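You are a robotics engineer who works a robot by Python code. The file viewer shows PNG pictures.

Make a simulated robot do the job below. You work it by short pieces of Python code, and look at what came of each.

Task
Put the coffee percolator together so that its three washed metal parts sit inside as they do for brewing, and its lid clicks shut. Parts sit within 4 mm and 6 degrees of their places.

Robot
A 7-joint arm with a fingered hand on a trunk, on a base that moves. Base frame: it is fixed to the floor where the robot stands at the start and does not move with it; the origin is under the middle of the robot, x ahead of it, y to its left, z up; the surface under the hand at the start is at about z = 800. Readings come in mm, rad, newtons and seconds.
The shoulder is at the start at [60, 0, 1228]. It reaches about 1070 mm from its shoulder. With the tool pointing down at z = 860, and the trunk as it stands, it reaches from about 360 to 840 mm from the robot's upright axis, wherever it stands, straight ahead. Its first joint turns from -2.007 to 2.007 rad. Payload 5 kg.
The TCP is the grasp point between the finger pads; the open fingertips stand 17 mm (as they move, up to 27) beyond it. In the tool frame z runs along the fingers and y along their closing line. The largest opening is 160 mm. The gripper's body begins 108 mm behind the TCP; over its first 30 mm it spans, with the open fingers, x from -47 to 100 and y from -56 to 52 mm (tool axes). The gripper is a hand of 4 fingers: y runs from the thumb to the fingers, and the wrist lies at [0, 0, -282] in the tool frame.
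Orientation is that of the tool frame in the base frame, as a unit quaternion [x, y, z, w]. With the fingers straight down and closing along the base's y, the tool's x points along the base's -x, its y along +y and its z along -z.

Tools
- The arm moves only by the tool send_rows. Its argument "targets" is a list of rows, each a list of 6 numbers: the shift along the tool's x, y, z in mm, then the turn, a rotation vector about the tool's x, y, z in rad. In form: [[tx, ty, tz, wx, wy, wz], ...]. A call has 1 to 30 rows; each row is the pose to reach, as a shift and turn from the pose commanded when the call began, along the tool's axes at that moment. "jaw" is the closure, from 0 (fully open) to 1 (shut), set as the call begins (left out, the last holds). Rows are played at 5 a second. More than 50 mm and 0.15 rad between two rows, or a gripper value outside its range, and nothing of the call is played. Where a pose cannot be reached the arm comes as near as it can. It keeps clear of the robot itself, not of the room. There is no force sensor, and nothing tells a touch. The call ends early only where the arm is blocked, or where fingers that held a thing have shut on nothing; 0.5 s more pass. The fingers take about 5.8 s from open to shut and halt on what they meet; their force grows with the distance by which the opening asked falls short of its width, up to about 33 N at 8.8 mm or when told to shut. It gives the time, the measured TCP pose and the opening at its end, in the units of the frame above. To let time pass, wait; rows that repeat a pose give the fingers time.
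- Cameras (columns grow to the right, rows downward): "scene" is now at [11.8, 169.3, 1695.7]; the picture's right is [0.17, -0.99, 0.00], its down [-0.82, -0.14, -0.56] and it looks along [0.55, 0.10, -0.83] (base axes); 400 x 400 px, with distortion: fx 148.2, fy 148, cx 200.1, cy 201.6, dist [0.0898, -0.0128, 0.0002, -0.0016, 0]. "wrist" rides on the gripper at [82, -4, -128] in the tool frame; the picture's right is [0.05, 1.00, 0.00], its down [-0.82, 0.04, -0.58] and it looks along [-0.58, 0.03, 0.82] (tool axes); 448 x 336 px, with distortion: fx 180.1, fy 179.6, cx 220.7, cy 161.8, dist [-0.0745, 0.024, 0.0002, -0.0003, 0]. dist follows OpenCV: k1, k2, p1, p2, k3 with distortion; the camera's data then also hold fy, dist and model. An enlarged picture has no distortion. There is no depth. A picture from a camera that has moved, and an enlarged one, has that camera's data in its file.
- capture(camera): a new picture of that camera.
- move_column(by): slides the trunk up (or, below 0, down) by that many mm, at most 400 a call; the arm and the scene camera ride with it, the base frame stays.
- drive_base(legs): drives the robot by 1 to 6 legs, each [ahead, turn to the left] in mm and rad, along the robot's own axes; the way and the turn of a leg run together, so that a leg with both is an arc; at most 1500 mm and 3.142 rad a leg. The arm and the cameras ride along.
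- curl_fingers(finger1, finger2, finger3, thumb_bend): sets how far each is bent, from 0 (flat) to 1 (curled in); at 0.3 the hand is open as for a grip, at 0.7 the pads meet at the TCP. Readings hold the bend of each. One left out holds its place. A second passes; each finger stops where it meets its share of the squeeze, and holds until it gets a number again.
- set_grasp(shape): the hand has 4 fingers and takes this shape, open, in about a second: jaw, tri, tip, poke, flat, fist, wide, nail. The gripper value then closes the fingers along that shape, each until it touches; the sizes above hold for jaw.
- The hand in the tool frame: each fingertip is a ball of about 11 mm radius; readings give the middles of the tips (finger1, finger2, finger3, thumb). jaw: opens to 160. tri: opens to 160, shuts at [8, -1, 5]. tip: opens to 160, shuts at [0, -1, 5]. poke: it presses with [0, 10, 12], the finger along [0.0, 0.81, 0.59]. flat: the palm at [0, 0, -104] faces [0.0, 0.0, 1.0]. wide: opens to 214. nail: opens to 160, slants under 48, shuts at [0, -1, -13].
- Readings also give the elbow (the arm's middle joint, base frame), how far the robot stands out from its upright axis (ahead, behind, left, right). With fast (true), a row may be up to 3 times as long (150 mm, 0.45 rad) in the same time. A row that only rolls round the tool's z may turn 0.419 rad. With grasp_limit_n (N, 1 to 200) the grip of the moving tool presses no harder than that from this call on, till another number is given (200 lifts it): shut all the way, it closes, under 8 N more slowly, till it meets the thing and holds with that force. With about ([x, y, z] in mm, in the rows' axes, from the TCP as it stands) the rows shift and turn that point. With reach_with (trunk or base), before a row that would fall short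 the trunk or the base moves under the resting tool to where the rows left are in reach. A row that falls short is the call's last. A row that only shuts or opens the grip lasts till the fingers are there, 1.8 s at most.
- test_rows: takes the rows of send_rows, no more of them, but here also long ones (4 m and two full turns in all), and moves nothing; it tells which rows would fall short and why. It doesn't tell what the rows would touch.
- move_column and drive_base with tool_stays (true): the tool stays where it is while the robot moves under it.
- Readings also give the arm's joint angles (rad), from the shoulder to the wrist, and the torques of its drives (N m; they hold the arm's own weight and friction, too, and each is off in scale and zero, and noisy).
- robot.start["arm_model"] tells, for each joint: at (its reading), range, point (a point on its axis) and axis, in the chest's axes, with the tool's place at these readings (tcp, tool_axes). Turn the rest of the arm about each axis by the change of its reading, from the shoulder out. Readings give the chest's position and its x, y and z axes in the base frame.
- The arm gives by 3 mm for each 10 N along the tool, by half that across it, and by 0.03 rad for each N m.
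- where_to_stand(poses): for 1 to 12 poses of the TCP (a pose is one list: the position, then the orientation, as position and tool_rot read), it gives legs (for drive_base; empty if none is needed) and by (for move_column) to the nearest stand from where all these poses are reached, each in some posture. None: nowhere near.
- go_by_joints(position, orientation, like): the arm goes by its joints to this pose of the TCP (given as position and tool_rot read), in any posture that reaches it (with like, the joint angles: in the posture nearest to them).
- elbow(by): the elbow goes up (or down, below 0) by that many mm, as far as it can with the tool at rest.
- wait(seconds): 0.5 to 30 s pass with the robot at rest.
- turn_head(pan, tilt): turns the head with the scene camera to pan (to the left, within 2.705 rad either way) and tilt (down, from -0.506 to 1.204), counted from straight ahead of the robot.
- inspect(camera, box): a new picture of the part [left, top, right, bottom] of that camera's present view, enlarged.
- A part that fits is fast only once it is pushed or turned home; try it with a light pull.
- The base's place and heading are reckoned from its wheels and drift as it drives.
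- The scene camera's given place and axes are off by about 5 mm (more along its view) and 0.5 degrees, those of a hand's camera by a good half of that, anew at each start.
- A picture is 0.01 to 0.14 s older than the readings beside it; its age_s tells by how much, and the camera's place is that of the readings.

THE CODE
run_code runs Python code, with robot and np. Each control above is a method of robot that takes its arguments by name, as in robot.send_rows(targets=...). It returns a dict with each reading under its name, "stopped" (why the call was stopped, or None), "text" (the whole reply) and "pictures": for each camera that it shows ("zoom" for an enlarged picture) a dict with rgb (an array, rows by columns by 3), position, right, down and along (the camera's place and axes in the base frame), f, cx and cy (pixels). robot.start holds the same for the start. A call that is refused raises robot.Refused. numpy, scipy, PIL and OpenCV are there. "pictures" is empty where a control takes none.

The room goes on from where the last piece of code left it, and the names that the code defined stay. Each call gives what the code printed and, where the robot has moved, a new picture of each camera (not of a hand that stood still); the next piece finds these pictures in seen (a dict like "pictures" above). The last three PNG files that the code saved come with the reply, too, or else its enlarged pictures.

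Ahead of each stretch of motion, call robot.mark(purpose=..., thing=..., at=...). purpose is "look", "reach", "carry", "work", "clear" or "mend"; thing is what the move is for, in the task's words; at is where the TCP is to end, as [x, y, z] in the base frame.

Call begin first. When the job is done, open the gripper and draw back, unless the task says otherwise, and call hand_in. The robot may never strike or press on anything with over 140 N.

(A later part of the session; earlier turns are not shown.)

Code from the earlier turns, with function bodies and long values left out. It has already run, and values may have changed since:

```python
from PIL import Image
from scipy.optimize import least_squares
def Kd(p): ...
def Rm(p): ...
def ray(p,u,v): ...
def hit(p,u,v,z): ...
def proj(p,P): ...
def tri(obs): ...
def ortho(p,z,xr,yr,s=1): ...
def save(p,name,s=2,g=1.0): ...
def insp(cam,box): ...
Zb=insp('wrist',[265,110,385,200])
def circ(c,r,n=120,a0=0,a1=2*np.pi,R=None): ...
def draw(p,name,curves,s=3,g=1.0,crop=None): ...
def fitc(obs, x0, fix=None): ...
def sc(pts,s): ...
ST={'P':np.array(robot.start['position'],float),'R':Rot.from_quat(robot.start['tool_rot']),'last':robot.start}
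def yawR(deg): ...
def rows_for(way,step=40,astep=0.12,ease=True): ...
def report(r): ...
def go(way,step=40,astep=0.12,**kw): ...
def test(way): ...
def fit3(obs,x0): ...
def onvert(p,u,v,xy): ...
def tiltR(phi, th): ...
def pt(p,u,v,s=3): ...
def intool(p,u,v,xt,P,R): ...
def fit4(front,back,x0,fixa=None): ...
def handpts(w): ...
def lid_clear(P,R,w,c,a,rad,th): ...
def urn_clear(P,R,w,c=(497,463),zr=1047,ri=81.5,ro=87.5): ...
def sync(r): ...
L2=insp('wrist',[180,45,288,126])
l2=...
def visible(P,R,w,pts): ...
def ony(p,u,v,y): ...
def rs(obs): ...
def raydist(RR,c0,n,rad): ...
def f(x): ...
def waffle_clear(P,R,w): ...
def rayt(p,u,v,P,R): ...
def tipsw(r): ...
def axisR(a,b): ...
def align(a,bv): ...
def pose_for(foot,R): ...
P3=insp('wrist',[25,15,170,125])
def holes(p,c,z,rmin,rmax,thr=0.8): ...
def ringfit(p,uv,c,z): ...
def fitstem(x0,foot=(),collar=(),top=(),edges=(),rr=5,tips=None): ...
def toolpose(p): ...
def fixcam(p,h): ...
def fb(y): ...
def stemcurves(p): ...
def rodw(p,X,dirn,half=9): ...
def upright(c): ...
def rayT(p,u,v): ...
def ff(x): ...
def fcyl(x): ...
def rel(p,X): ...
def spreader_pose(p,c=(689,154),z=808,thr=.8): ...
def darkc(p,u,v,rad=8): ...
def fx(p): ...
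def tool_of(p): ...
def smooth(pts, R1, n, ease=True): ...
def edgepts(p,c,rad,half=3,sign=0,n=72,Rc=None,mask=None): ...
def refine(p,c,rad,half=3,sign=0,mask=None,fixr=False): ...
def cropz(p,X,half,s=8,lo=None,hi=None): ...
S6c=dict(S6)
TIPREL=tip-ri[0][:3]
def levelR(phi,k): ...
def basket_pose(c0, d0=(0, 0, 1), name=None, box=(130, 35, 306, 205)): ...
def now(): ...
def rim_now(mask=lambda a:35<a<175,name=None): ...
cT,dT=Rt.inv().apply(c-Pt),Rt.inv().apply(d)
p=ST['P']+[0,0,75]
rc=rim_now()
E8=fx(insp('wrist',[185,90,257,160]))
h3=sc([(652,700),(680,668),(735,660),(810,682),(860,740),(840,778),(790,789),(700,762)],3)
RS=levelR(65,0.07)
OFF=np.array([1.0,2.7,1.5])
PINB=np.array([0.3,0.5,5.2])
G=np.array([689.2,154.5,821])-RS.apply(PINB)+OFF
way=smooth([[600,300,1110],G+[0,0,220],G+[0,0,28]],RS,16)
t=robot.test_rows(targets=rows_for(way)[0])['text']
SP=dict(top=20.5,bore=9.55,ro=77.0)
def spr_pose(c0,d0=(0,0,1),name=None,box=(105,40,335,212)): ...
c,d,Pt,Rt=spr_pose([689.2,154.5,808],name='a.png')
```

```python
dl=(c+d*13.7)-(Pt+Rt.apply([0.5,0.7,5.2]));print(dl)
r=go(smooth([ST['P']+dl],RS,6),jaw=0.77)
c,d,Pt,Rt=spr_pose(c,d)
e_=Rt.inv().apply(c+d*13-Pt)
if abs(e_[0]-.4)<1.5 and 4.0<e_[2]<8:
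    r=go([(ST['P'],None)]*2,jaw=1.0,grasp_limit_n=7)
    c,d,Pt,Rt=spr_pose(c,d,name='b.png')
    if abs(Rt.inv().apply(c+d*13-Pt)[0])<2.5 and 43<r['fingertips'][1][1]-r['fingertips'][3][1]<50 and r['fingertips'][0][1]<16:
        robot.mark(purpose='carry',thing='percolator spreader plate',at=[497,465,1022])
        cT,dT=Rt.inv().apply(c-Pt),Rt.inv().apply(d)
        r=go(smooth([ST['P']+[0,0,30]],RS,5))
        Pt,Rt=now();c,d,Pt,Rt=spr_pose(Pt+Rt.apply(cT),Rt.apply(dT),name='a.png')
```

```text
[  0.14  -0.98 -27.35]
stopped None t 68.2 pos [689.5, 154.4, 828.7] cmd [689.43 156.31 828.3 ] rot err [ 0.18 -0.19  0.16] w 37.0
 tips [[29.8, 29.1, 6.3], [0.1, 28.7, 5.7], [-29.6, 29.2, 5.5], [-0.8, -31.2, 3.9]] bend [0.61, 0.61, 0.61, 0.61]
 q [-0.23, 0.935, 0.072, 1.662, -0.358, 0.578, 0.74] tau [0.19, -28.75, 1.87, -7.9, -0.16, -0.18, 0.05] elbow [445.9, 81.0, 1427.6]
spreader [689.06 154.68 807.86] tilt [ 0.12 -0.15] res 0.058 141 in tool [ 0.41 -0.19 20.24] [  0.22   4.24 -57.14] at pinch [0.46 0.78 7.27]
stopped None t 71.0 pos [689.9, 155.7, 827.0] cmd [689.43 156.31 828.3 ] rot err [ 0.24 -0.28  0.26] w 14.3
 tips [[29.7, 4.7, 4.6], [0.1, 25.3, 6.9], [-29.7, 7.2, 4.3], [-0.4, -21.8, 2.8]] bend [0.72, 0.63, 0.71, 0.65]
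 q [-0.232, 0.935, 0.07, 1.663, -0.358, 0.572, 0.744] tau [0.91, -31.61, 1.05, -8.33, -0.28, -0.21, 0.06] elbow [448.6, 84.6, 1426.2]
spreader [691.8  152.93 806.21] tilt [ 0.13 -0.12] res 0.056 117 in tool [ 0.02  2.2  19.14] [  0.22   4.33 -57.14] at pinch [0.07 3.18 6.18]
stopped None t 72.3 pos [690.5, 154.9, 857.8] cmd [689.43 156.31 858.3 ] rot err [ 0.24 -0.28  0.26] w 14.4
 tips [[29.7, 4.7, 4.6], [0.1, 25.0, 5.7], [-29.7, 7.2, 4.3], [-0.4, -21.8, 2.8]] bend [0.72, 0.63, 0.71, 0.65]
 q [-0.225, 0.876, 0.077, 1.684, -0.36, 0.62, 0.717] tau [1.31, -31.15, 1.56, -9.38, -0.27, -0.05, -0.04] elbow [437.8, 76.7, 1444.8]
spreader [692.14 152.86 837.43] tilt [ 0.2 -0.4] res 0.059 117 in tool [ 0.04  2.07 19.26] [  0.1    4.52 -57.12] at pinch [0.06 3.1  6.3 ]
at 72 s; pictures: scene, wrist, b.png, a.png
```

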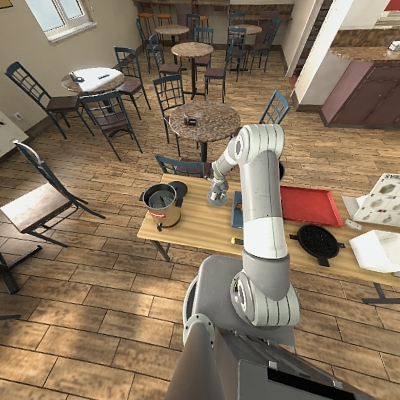

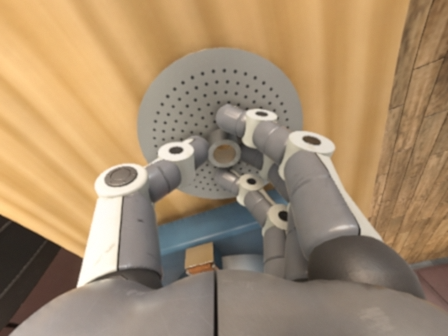

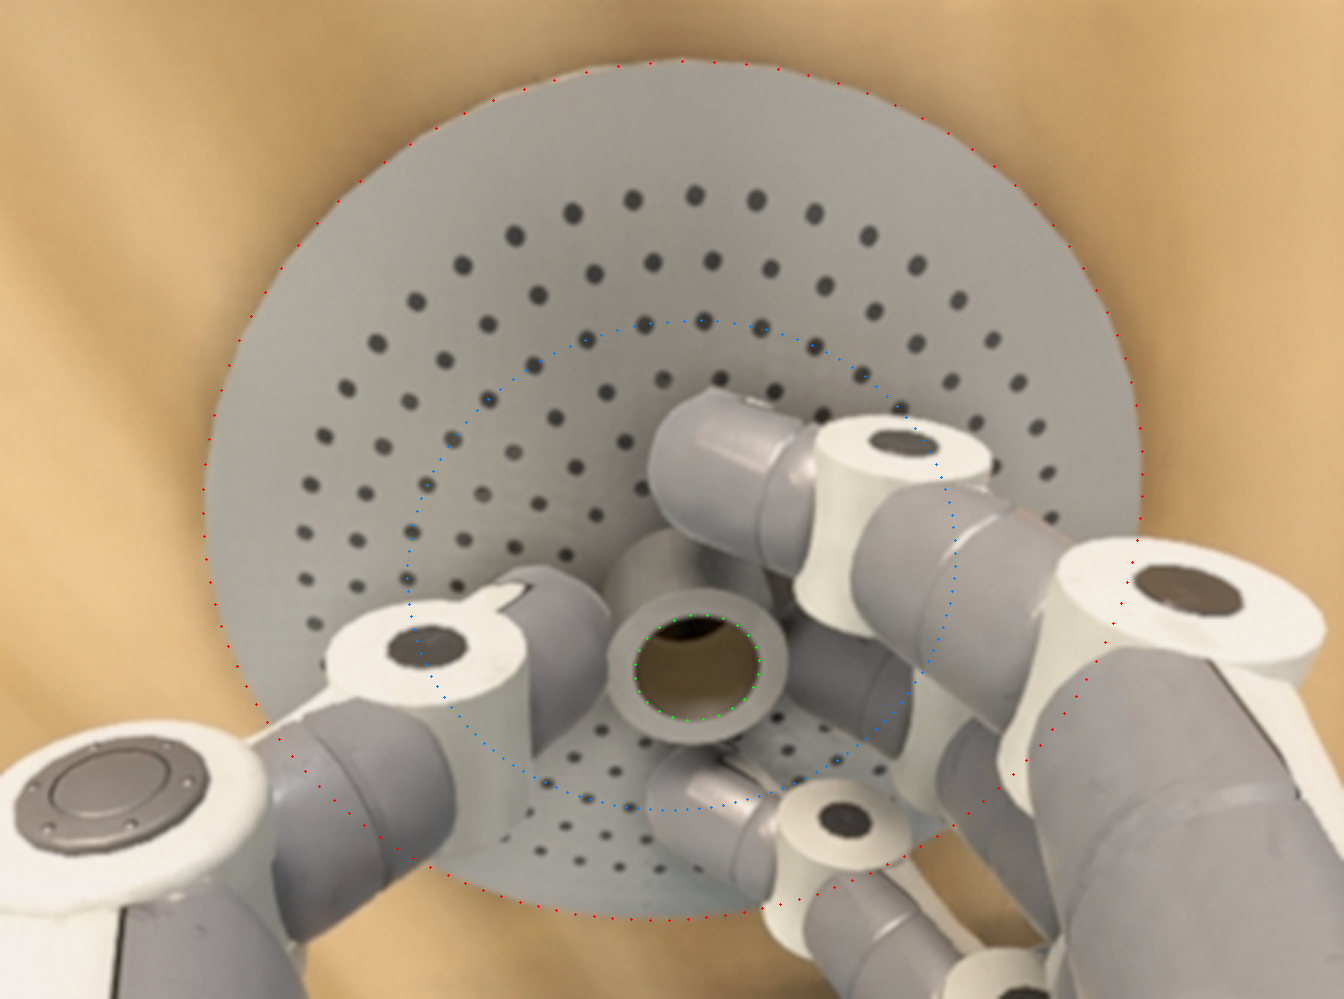

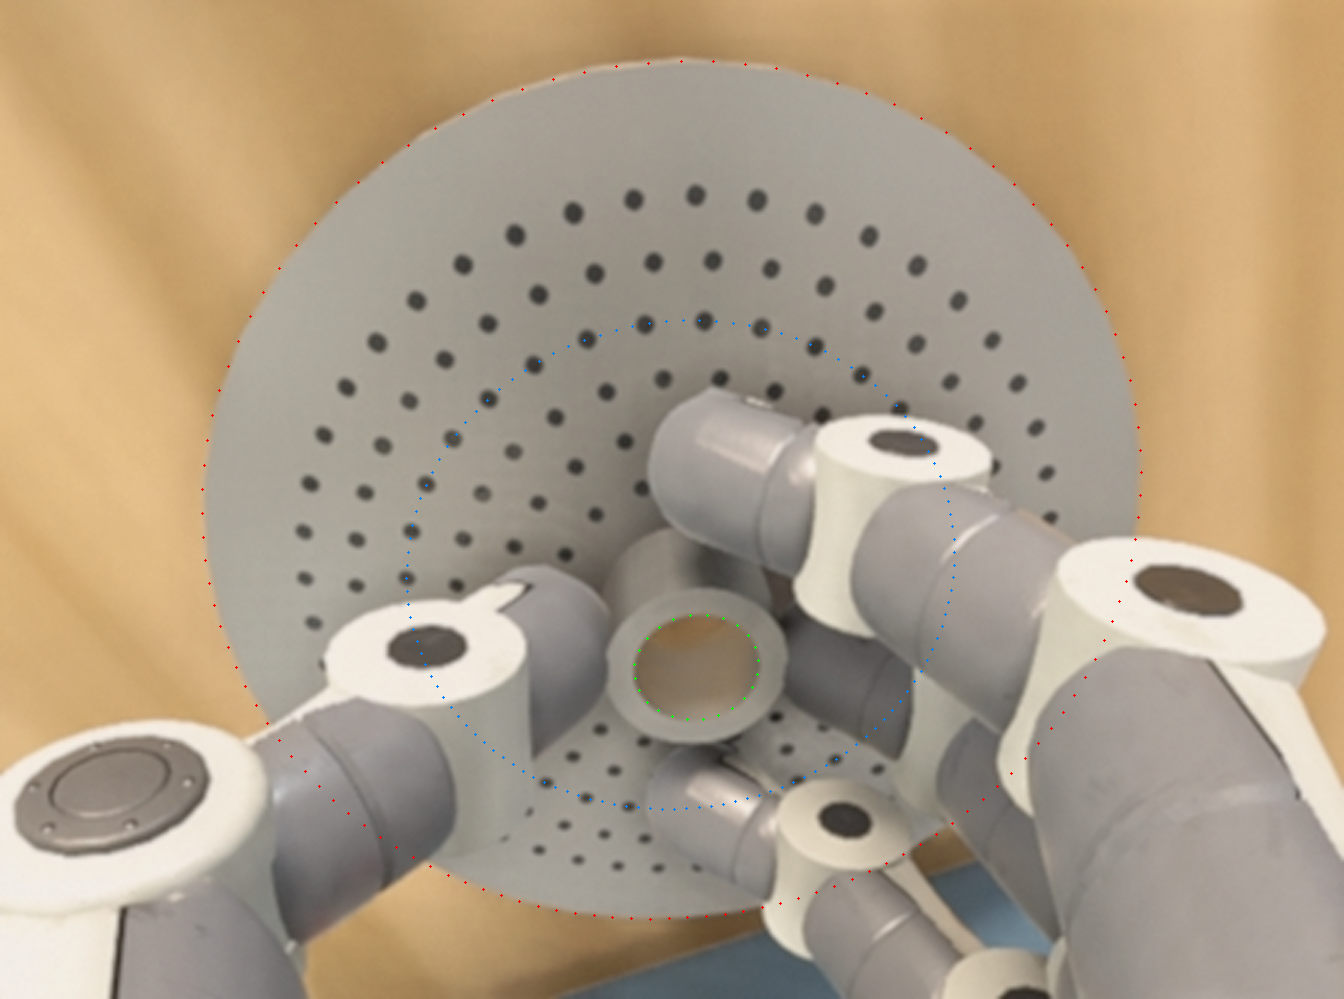

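```python
cT,dT=Rt.inv().apply(c-Pt),Rt.inv().apply(d)
R0=tiltR(100,0);RV=align(R0.apply(dT),[0,0,1])*R0
URN=np.array([498.0,464.4]);OFF=np.array([1.2,3.0,1.5])
pe=np.r_[URN+[0,-1.8],1066]-RV.apply(cT)+OFF
way=smooth([[685,160,1080],[640,215,1170],[520,430,1125],pe],RV,18)
cs=[w[0]+w[1].apply(cT) for w in way];print([(round(q[2]),round(np.hypot(*(q[:2]-URN)))) for q in cs])
t=robot.test_rows(targets=rows_for(way)[0])['text'];assert t.startswith('every')
assert all(q[2]>1062 or np.hypot(*(q[:2]-URN))>225 for q in cs)
r=go(way)
Pt,Rt=now();c,d,Pt,Rt=spr_pose(Pt+Rt.apply(cT),Rt.apply(dT),name='b.png');rc=rim_now(lambda a:65<a<150,name='a.png');print('spreader - rim',c-rc)
```

```text
[(844, 365), (859, 365), (883, 363), (917, 359), (955, 352), (993, 340), (1027, 321), (1057, 296), (1079, 264), (1094, 227), (1102, 189), (1104, 150), (1102, 111), (1096, 72), (1087, 39), (1078, 16), (1071, 4), (1068, 2)]
stopped None t 76.3 pos [496.5, 465.1, 1085.2] cmd [ 495.68  464.91 1086.54] rot err [ 0.09 -0.12 -0.09] w 14.3
 tips [[29.7, 4.7, 4.6], [0.1, 25.0, 5.7], [-29.7, 7.2, 4.3], [-0.4, -21.8, 2.8]] bend [0.72, 0.63, 0.71, 0.65]
 q [-0.654, 0.538, 0.351, 1.623, -0.59, 1.131, 0.628] tau [1.67, -28.04, 3.15, -11.54, -0.27, -0.21, -0.02] elbow [296.6, 153.1, 1540.1]
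code37:4: RuntimeWarning: divide by zero encountered in divide
  g=p['rgb'].astype(float).mean(2);bg=ndi.median_filter(g,15);q=ndi.gaussian_filter(g,0.6)/bg
spreader [ 497.9   464.68 1065.  ] tilt [ 0.08 -0.18] res 0.05 121 in tool [ 0.07  2.1  19.25] [  0.     4.6  -57.12] at pinch [0.07 3.15 6.29]
rim [ 497.88  465.9  1044.5    81.97] with known radius [ 498.12  465.31 1043.24   82.6 ] 0.08 16
spreader - rim [-0.22 -0.63 21.76]
at 76 s; pictures: scene, wrist, b.png, a.png
```

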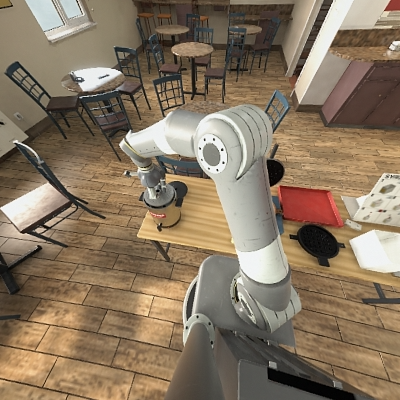

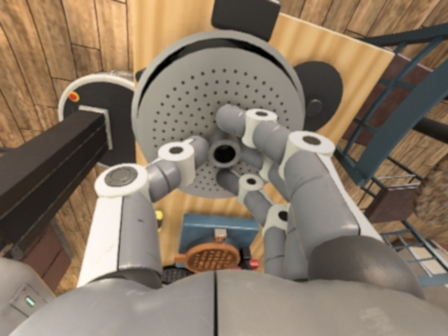

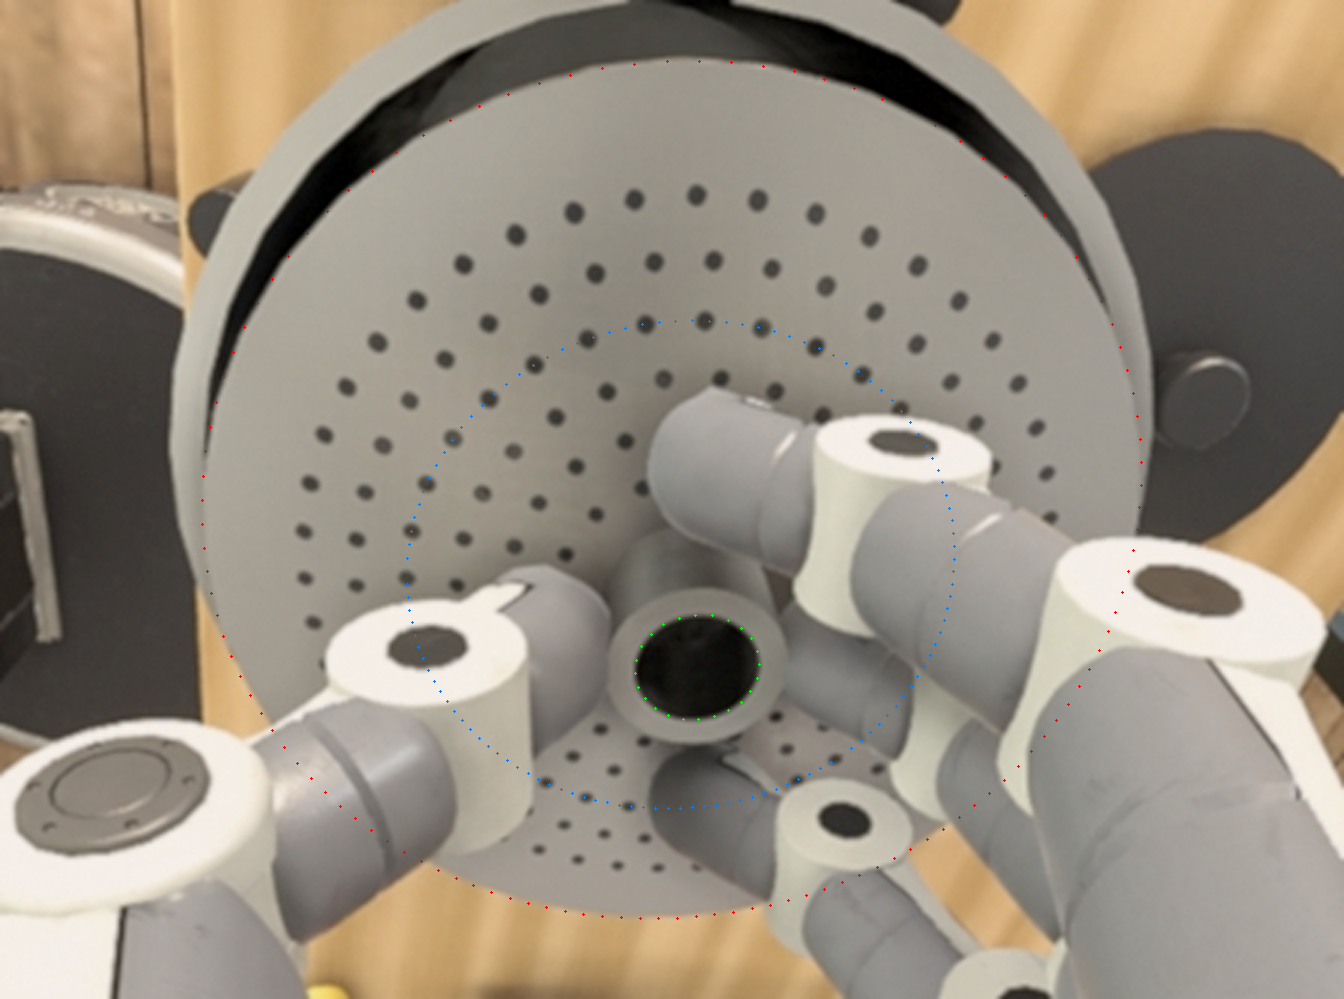

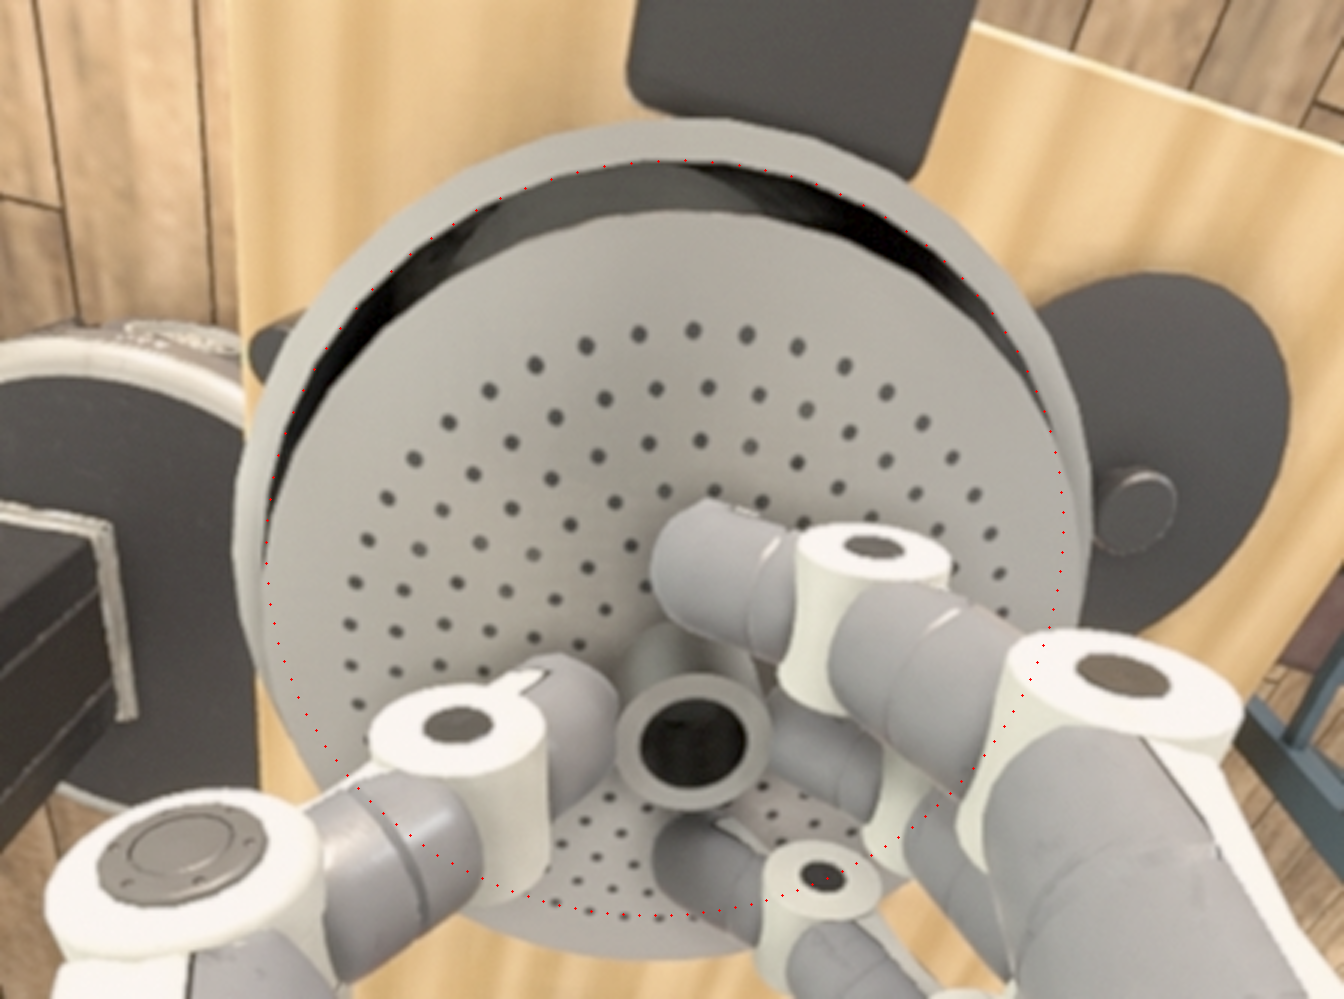

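```python
cT,dT=Rt.inv().apply(c-Pt),Rt.inv().apply(d)
r=go(smooth([ST['P']+[0.1,-1.1,-8],ST['P']+[0.1,-1.1,-39]],ST['R'],8))
Pt,Rt=now();c,d,Pt,Rt=spr_pose(Pt+Rt.apply(cT),Rt.apply(dT),name='b.png');rc=rim_now(lambda a:45<a<165);print('spreader - rim',c-rc)
```

```text
stopped None t 78.2 pos [496.0, 461.0, 1046.4] cmd [ 495.78  463.81 1047.54] rot err [ 0.17 -0.03 -0.09] w 14.4
 tips [[29.7, 4.7, 4.6], [0.1, 25.0, 5.7], [-29.7, 7.2, 4.3], [0.1, -22.1, 3.2]] bend [0.72, 0.63, 0.71, 0.65]
 q [-0.66, 0.581, 0.339, 1.662, -0.583, 1.035, 0.679] tau [1.39, -28.12, 3.05, -11.54, -0.33, -0.21, 0.03] elbow [310.2, 160.7, 1529.7]
spreader [ 498.28  461.09 1027.11] tilt [-0.01 -0.42] res 0.049 116 in tool [ 0.09  1.99 19.24] [ -0.06   4.53 -57.12] at pinch [0.08 3.02 6.28]
rim [ 498.69  463.81 1044.5    83.  ] with known radius [ 498.53  464.16 1045.13   82.6 ] 0.07 23
spreader - rim [ -0.25  -3.08 -18.02]
at 78 s; pictures: scene, wrist, b.png
```

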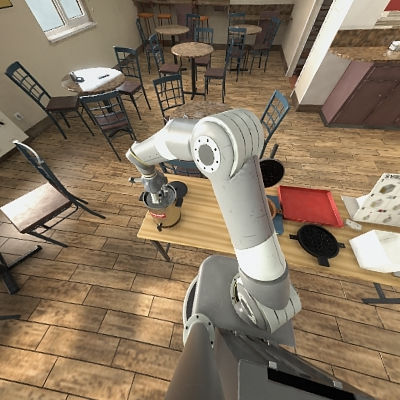

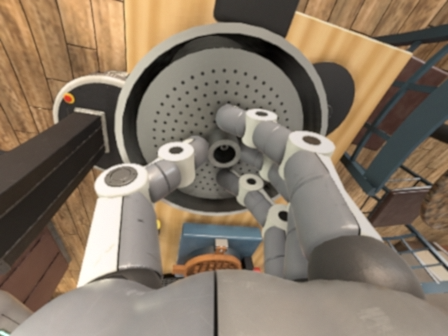

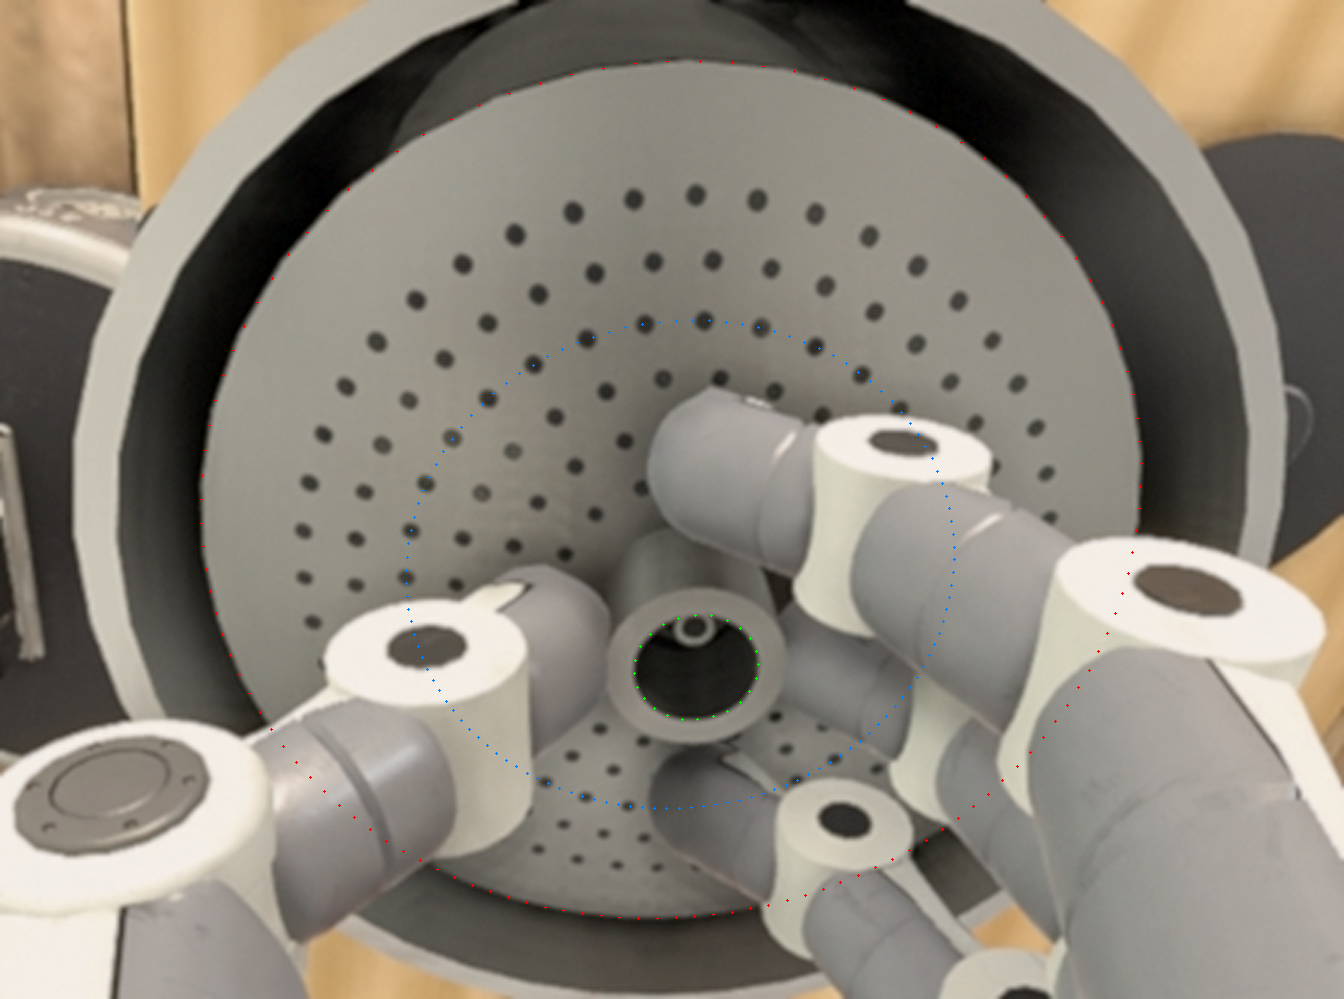

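```python
cT,dT=Rt.inv().apply(c-Pt),Rt.inv().apply(d)
r=go(smooth([ST['P']+[0.1,1.6,-2],ST['P']+[0.1,1.6,-6],ST['P']+[0.1,1.6,-23.5]],ST['R'],7))
Pt,Rt=now();c,d,Pt,Rt=spr_pose(Pt+Rt.apply(cT),Rt.apply(dT),name='b.png');rc=rim_now(lambda a:45<a<165);print('spreader - rim',c-rc)
```

```text
stopped None t 80.0 pos [495.4, 462.4, 1024.0] cmd [ 495.88  465.41 1024.04] rot err [ 0.09 -0.12 -0.09] w 14.4
 tips [[29.7, 4.7, 4.6], [0.1, 25.0, 5.7], [-29.7, 7.2, 4.3], [0.1, -22.1, 3.2]] bend [0.72, 0.63, 0.71, 0.65]
 q [-0.668, 0.613, 0.328, 1.676, -0.585, 0.983, 0.71] tau [1.06, -28.94, 3.16, -11.08, -0.25, -0.21, 0.09] elbow [311.4, 168.6, 1518.5]
spreader [ 496.58  462.42 1004.32] tilt [-0.1  -0.32] res 0.054 114 in tool [ 0.08  1.95 19.28] [  0.01   4.47 -57.13] at pinch [0.08 2.96 6.32]
rim [ 498.3   464.23 1044.5    83.35] with known radius [ 498.    464.91 1045.48   82.6 ] 0.09 23
spreader - rim [ -1.42  -2.49 -41.15]
at 80 s; pictures: scene, wrist, b.png
```

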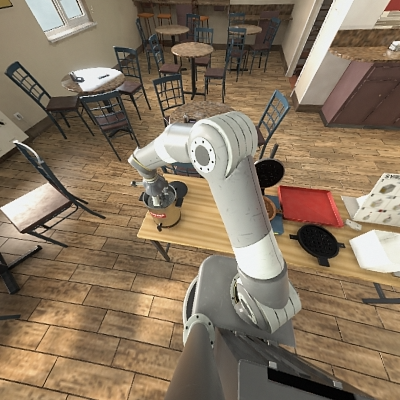

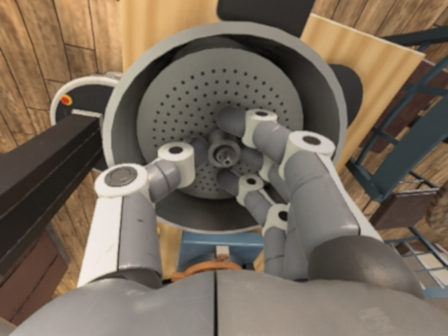

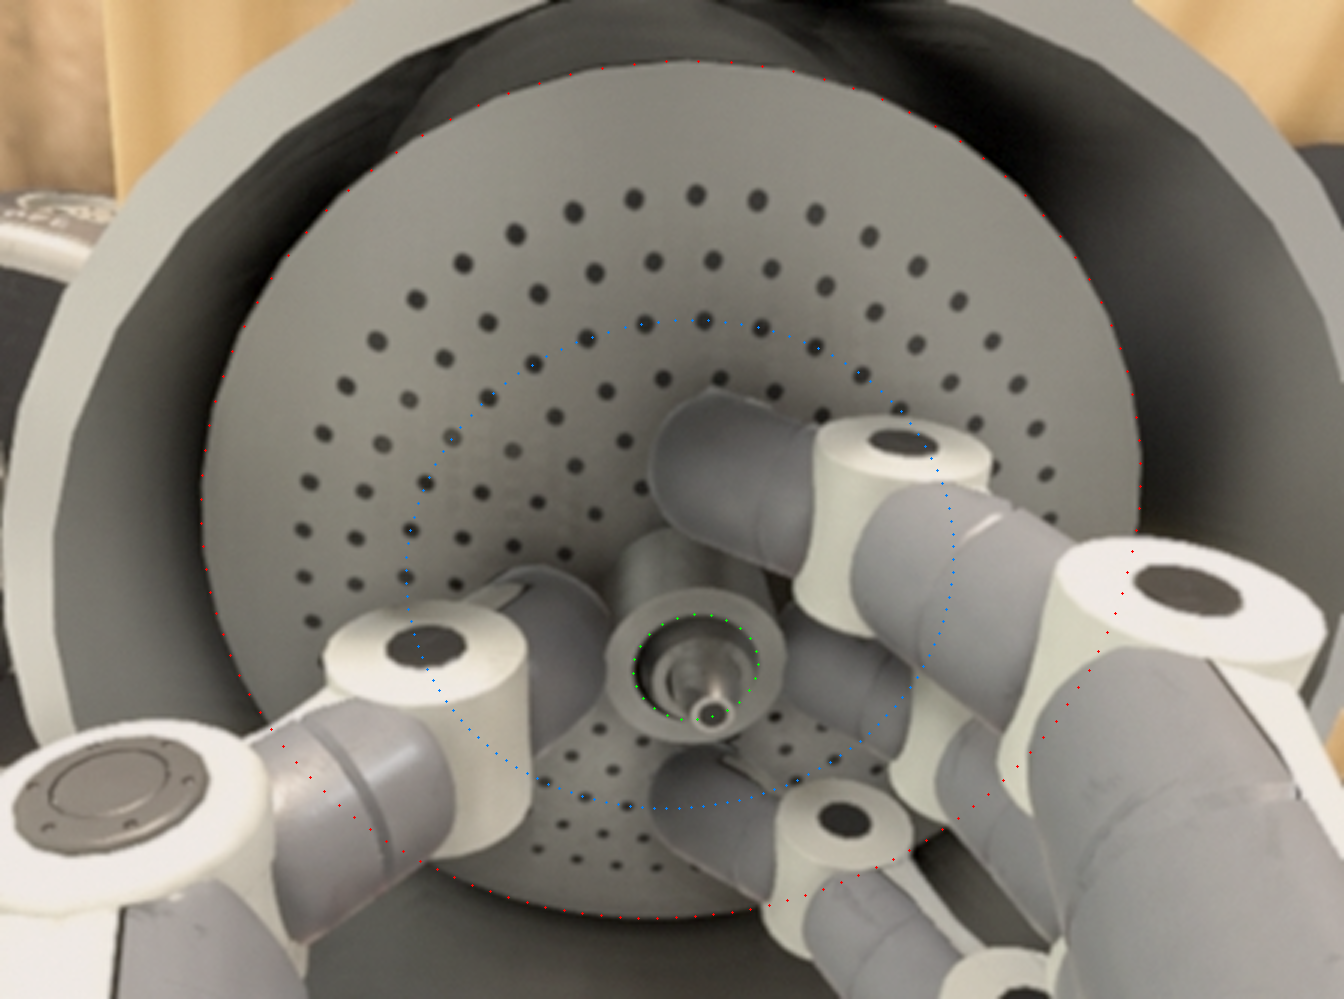

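```python
cT,dT=Rt.inv().apply(c-Pt),Rt.inv().apply(d)
r=go([(ST['P']+[1.3,1.7,-0.5],None),(ST['P']+[1.3,1.7,-2.8],None)])
Pt,Rt=now();c,d,Pt,Rt=spr_pose(Pt+Rt.apply(cT),Rt.apply(dT),name='b.png');rc=rim_now(lambda a:45<a<165);print('spreader - rim',c-rc)
```

```text
stopped None t 80.5 pos [497.2, 465.7, 1022.9] cmd [ 497.18  467.11 1021.24] rot err [ 0.08  0.05 -0.09] w 14.8
 tips [[29.7, 4.7, 4.6], [0.1, 25.0, 5.7], [-29.7, 7.2, 4.3], [0.1, -22.1, 3.2]] bend [0.72, 0.63, 0.71, 0.65]
 q [-0.67, 0.623, 0.328, 1.662, -0.586, 0.99, 0.707] tau [1.92, -25.8, 2.83, -10.22, -0.4, -0.45, 0.02] elbow [315.7, 169.3, 1521.5]
spreader [ 498.2   463.91 1002.76] tilt [0.12 0.32] res 0.058 117 in tool [-0.06  1.84 19.21] [  0.53   4.66 -57.11] at pinch [0.06 2.9  6.25]
rim [ 498.07  464.03 1044.5    82.66] with known radius [ 498.05  464.09 1044.58   82.6 ] 0.08 23
spreader - rim [  0.15  -0.17 -41.82]
at 81 s; pictures: scene, wrist, b.png
```

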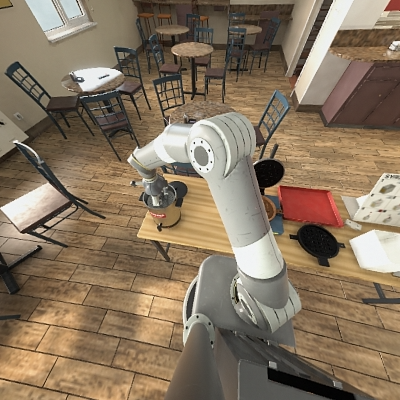

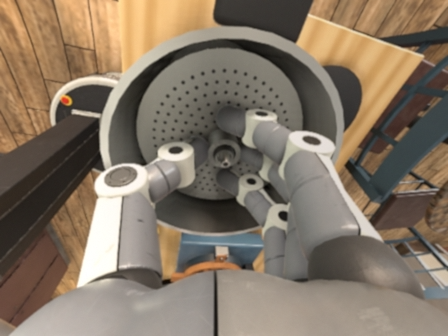

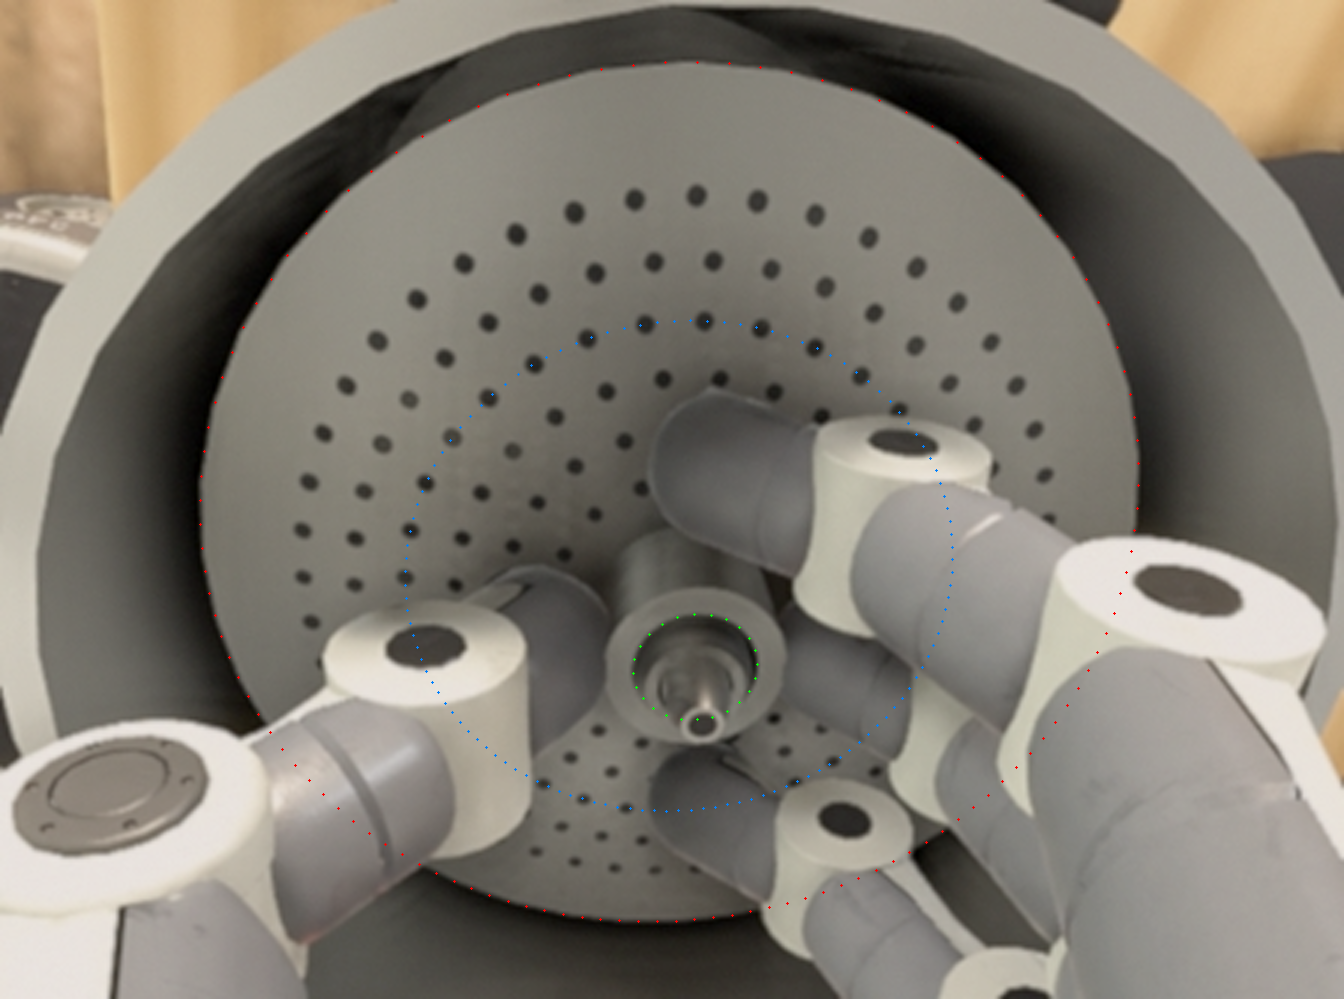

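```python
p=ST['P']+[0,0,72]
robot.mark(purpose='clear',thing='percolator spreader plate',at=[float(v) for v in p])
r=go([(ST['P'],None)]+smooth([p],levelR(100,0.05),6),jaw=0.74)
c,d,Pt,Rt=spr_pose(c,d,name='a.png',box=(135,30,305,190));rc=rim_now();print('spreader - rim',c-rc)
S9=insp('scene',[134,168,200,234]);save(S9,'b.png',3,0.7)
L3=fx(insp('wrist',[283,58,363,138]));save(L3,'c.png',3,0.55)
```

```text
stopped None t 83.2 pos [499.1, 464.9, 1093.7] cmd [ 497.18  467.11 1093.24] rot err [ 0.02 -0.31 -0.02] w 41.3
 tips [[29.9, 30.5, 6.6], [-0.6, 30.6, 5.8], [-30.1, 31.4, 5.9], [0.0, -34.1, 5.5]] bend [0.6, 0.6, 0.6, 0.6]
 q [-0.651, 0.546, 0.346, 1.585, -0.579, 1.189, 0.579] tau [0.58, -27.31, 2.55, -12.03, -0.41, -0.04, 0.09] elbow [297.7, 152.0, 1534.2]
spreader [ 497.97  463.72 1002.39] tilt [ 0.2  -0.01] res 0.047 168 in tool [-0.24 -3.28 89.18] [  0.02   3.27 -57.21] at pinch [-0.24 -2.53 76.2 ]
rim [ 497.81  464.79 1044.5    82.41] with known radius [ 497.87  464.61 1044.1    82.6 ] 0.1 27
spreader - rim [  0.09  -0.89 -41.71]
at 83 s; pictures: scene, wrist, a.png, b.png, c.png
```

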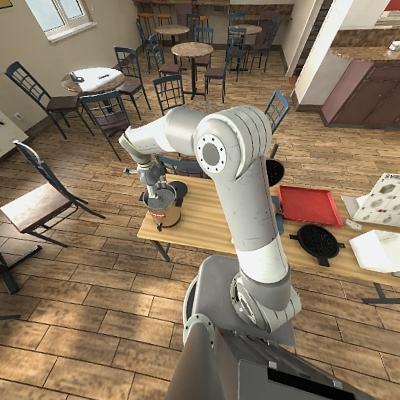

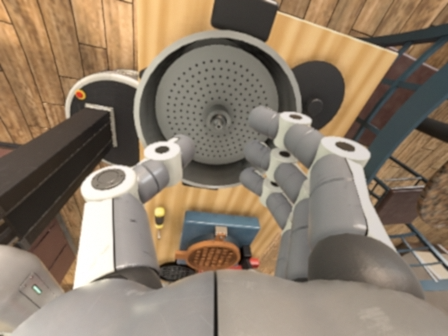

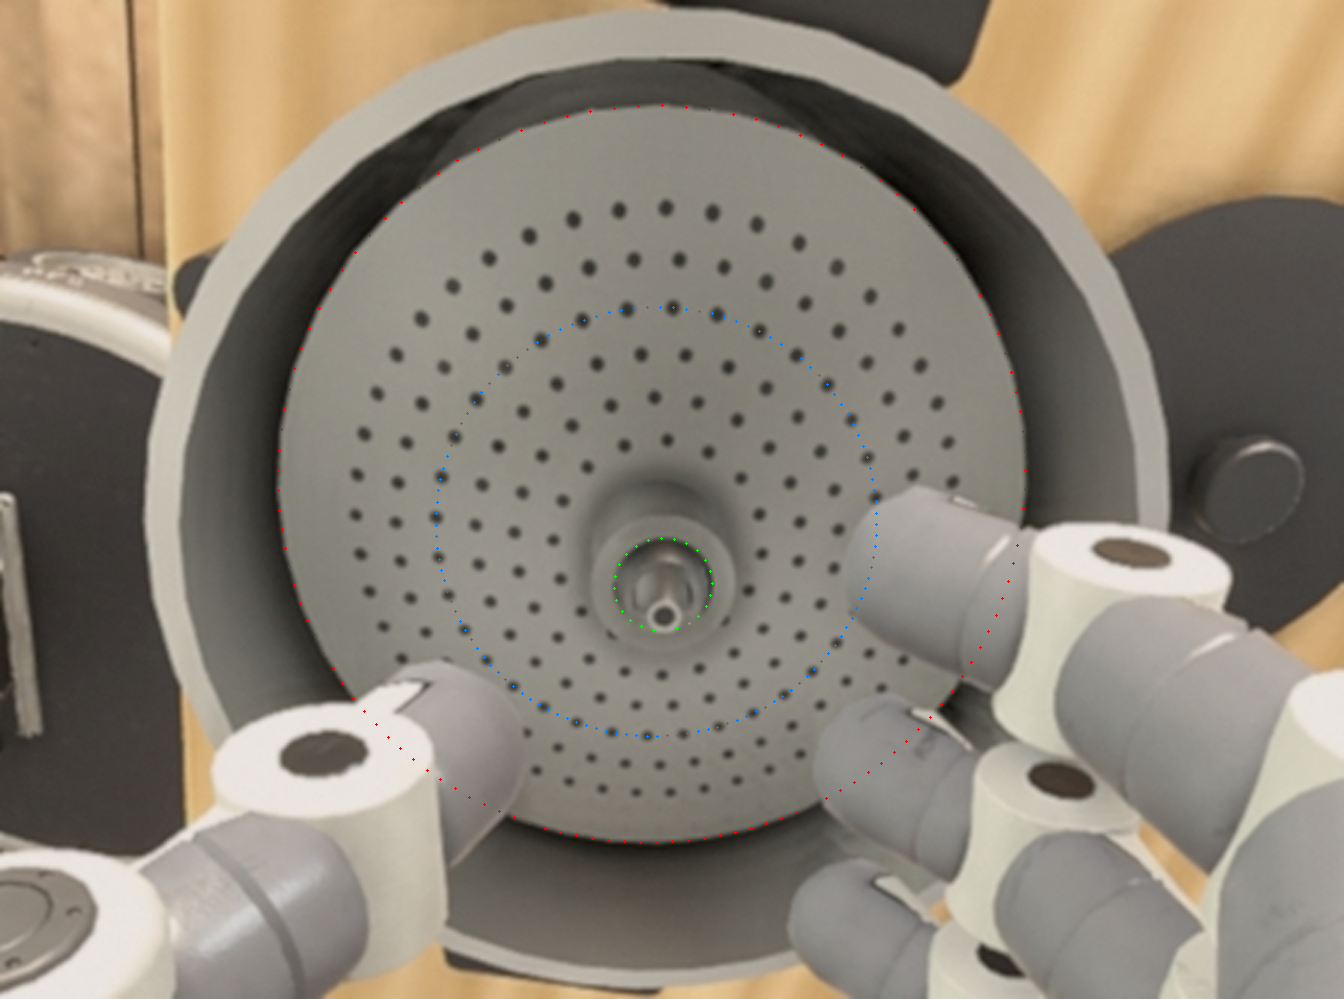

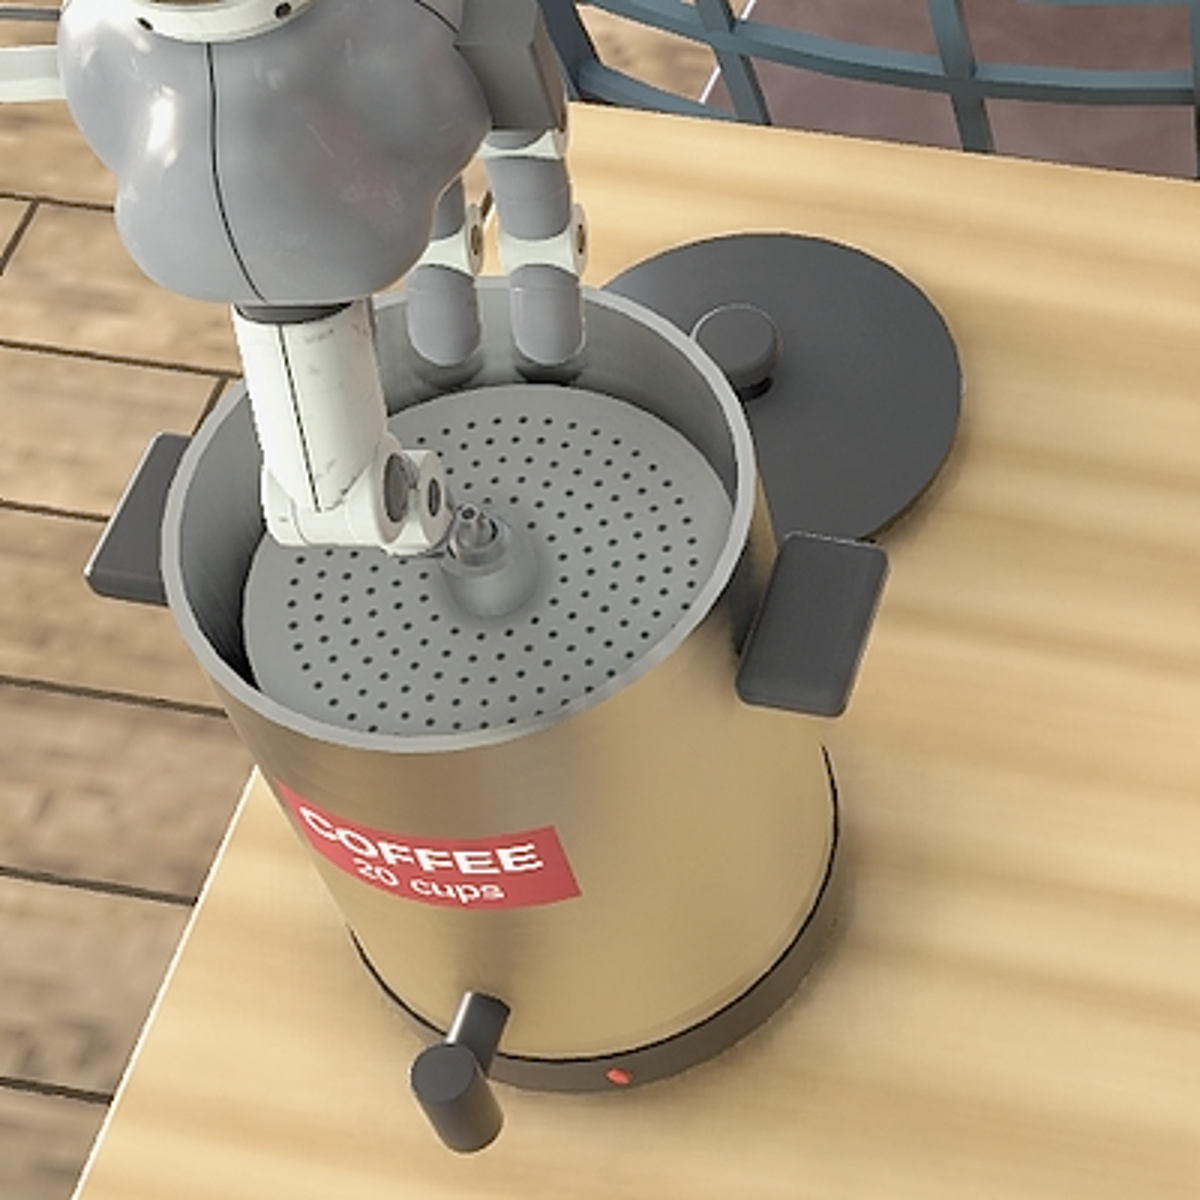

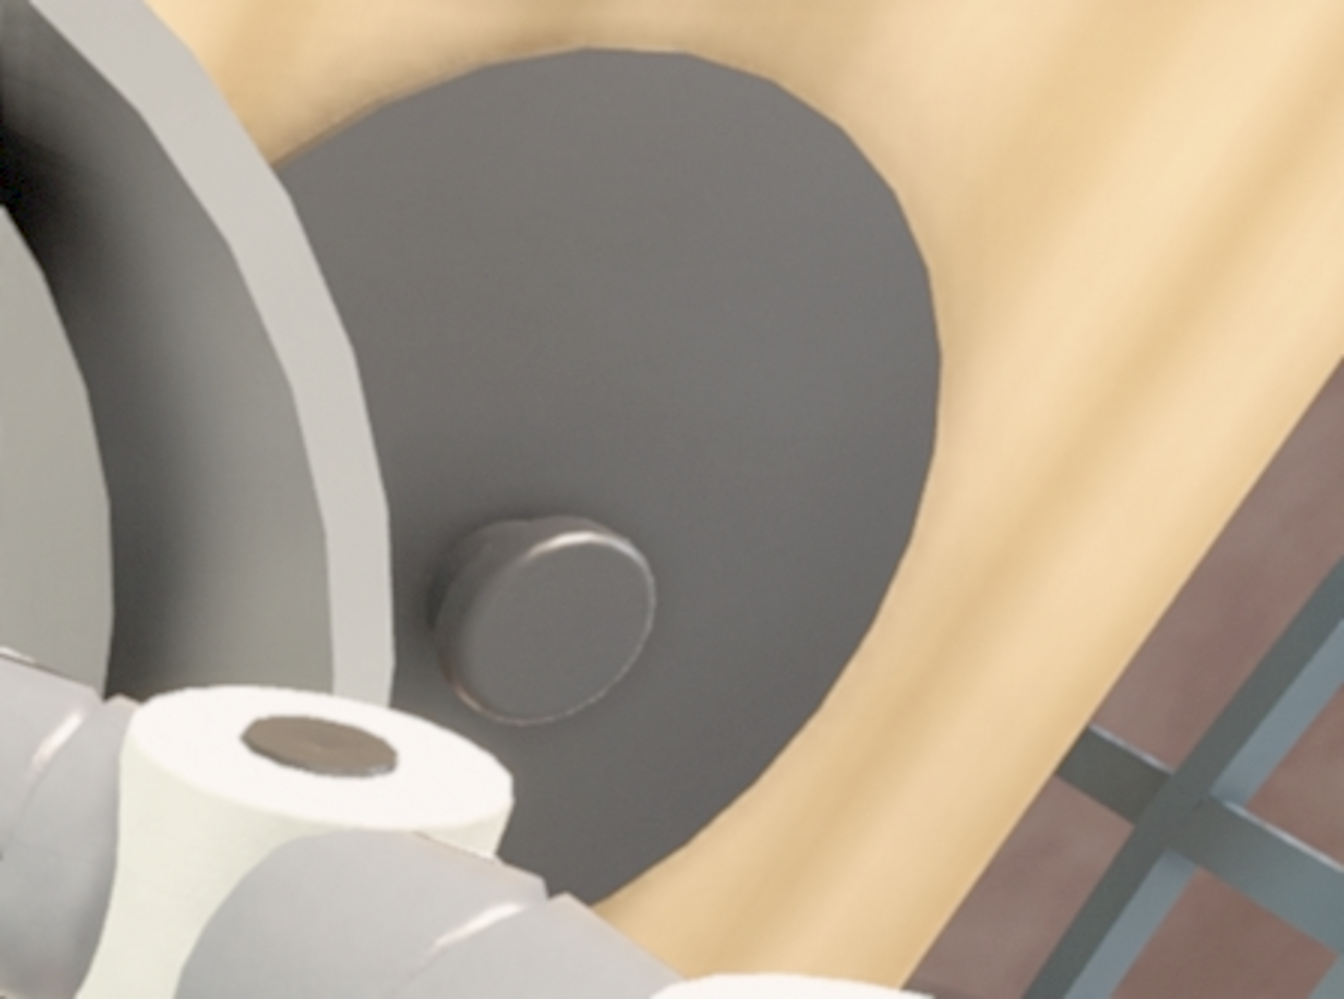

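```python
l3=sc([(290,155),(385,104),(480,69),(590,48),(688,54),(772,80),(842,127),(894,190),(928,268),(941,358),(935,450),(912,540),(870,630),(818,712),(755,785),(680,850),(600,903)],3)
x,e=fitc([(L3,l3),(fx(L2),l2)],[724,471,810,90]);print('lid',x,e,fitc([(L3,l3)],x,{3:90}))
for z in (807,809,811):
    lc=fitc([(L3,l3)],x,{2:z})[0];print(lc,'knob top',onvert(*pt(L3,562,630),lc[:2]), 'neck foot',hit(*pt(L3,428,605),815)-lc[:3],hit(*pt(L3,428,605),820)-lc[:3])
def cz(p,X,half,s=8,lo=20,hi=130): return cropz(p,X,half,s,lo,hi)
Image.fromarray(np.vstack([np.hstack([cz(S6c,[724,472,832],36,9),cz(Zb,[724,470,832],36,9,20,150)]),np.hstack([cz(L3,[724,472,836],54,6),cz(S9,[735,474,832],36,9)])])).save('a.png')
```

```text
lid [723.33 471.42 810.39  89.59] 0.6914792868398485 (array([722.04, 470.55, 811.13,  90.  ]), 0.24496861796315092)
[724.57 469.83 807.    90.91] knob top [724.76 470.47 845.62] neck foot [-8.69 -6.45  8.  ] [-11.7   -5.47  13.  ]
[723.35 470.18 809.    90.47] knob top [723.53 470.82 847.44] neck foot [-7.46 -6.81  6.  ] [-10.48  -5.83  11.  ]
[722.12 470.53 811.    90.03] knob top [722.3  471.17 849.25] neck foot [-6.24 -7.16  4.  ] [-9.25 -6.18  9.  ]
at 83 s; pictures: a.png
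```

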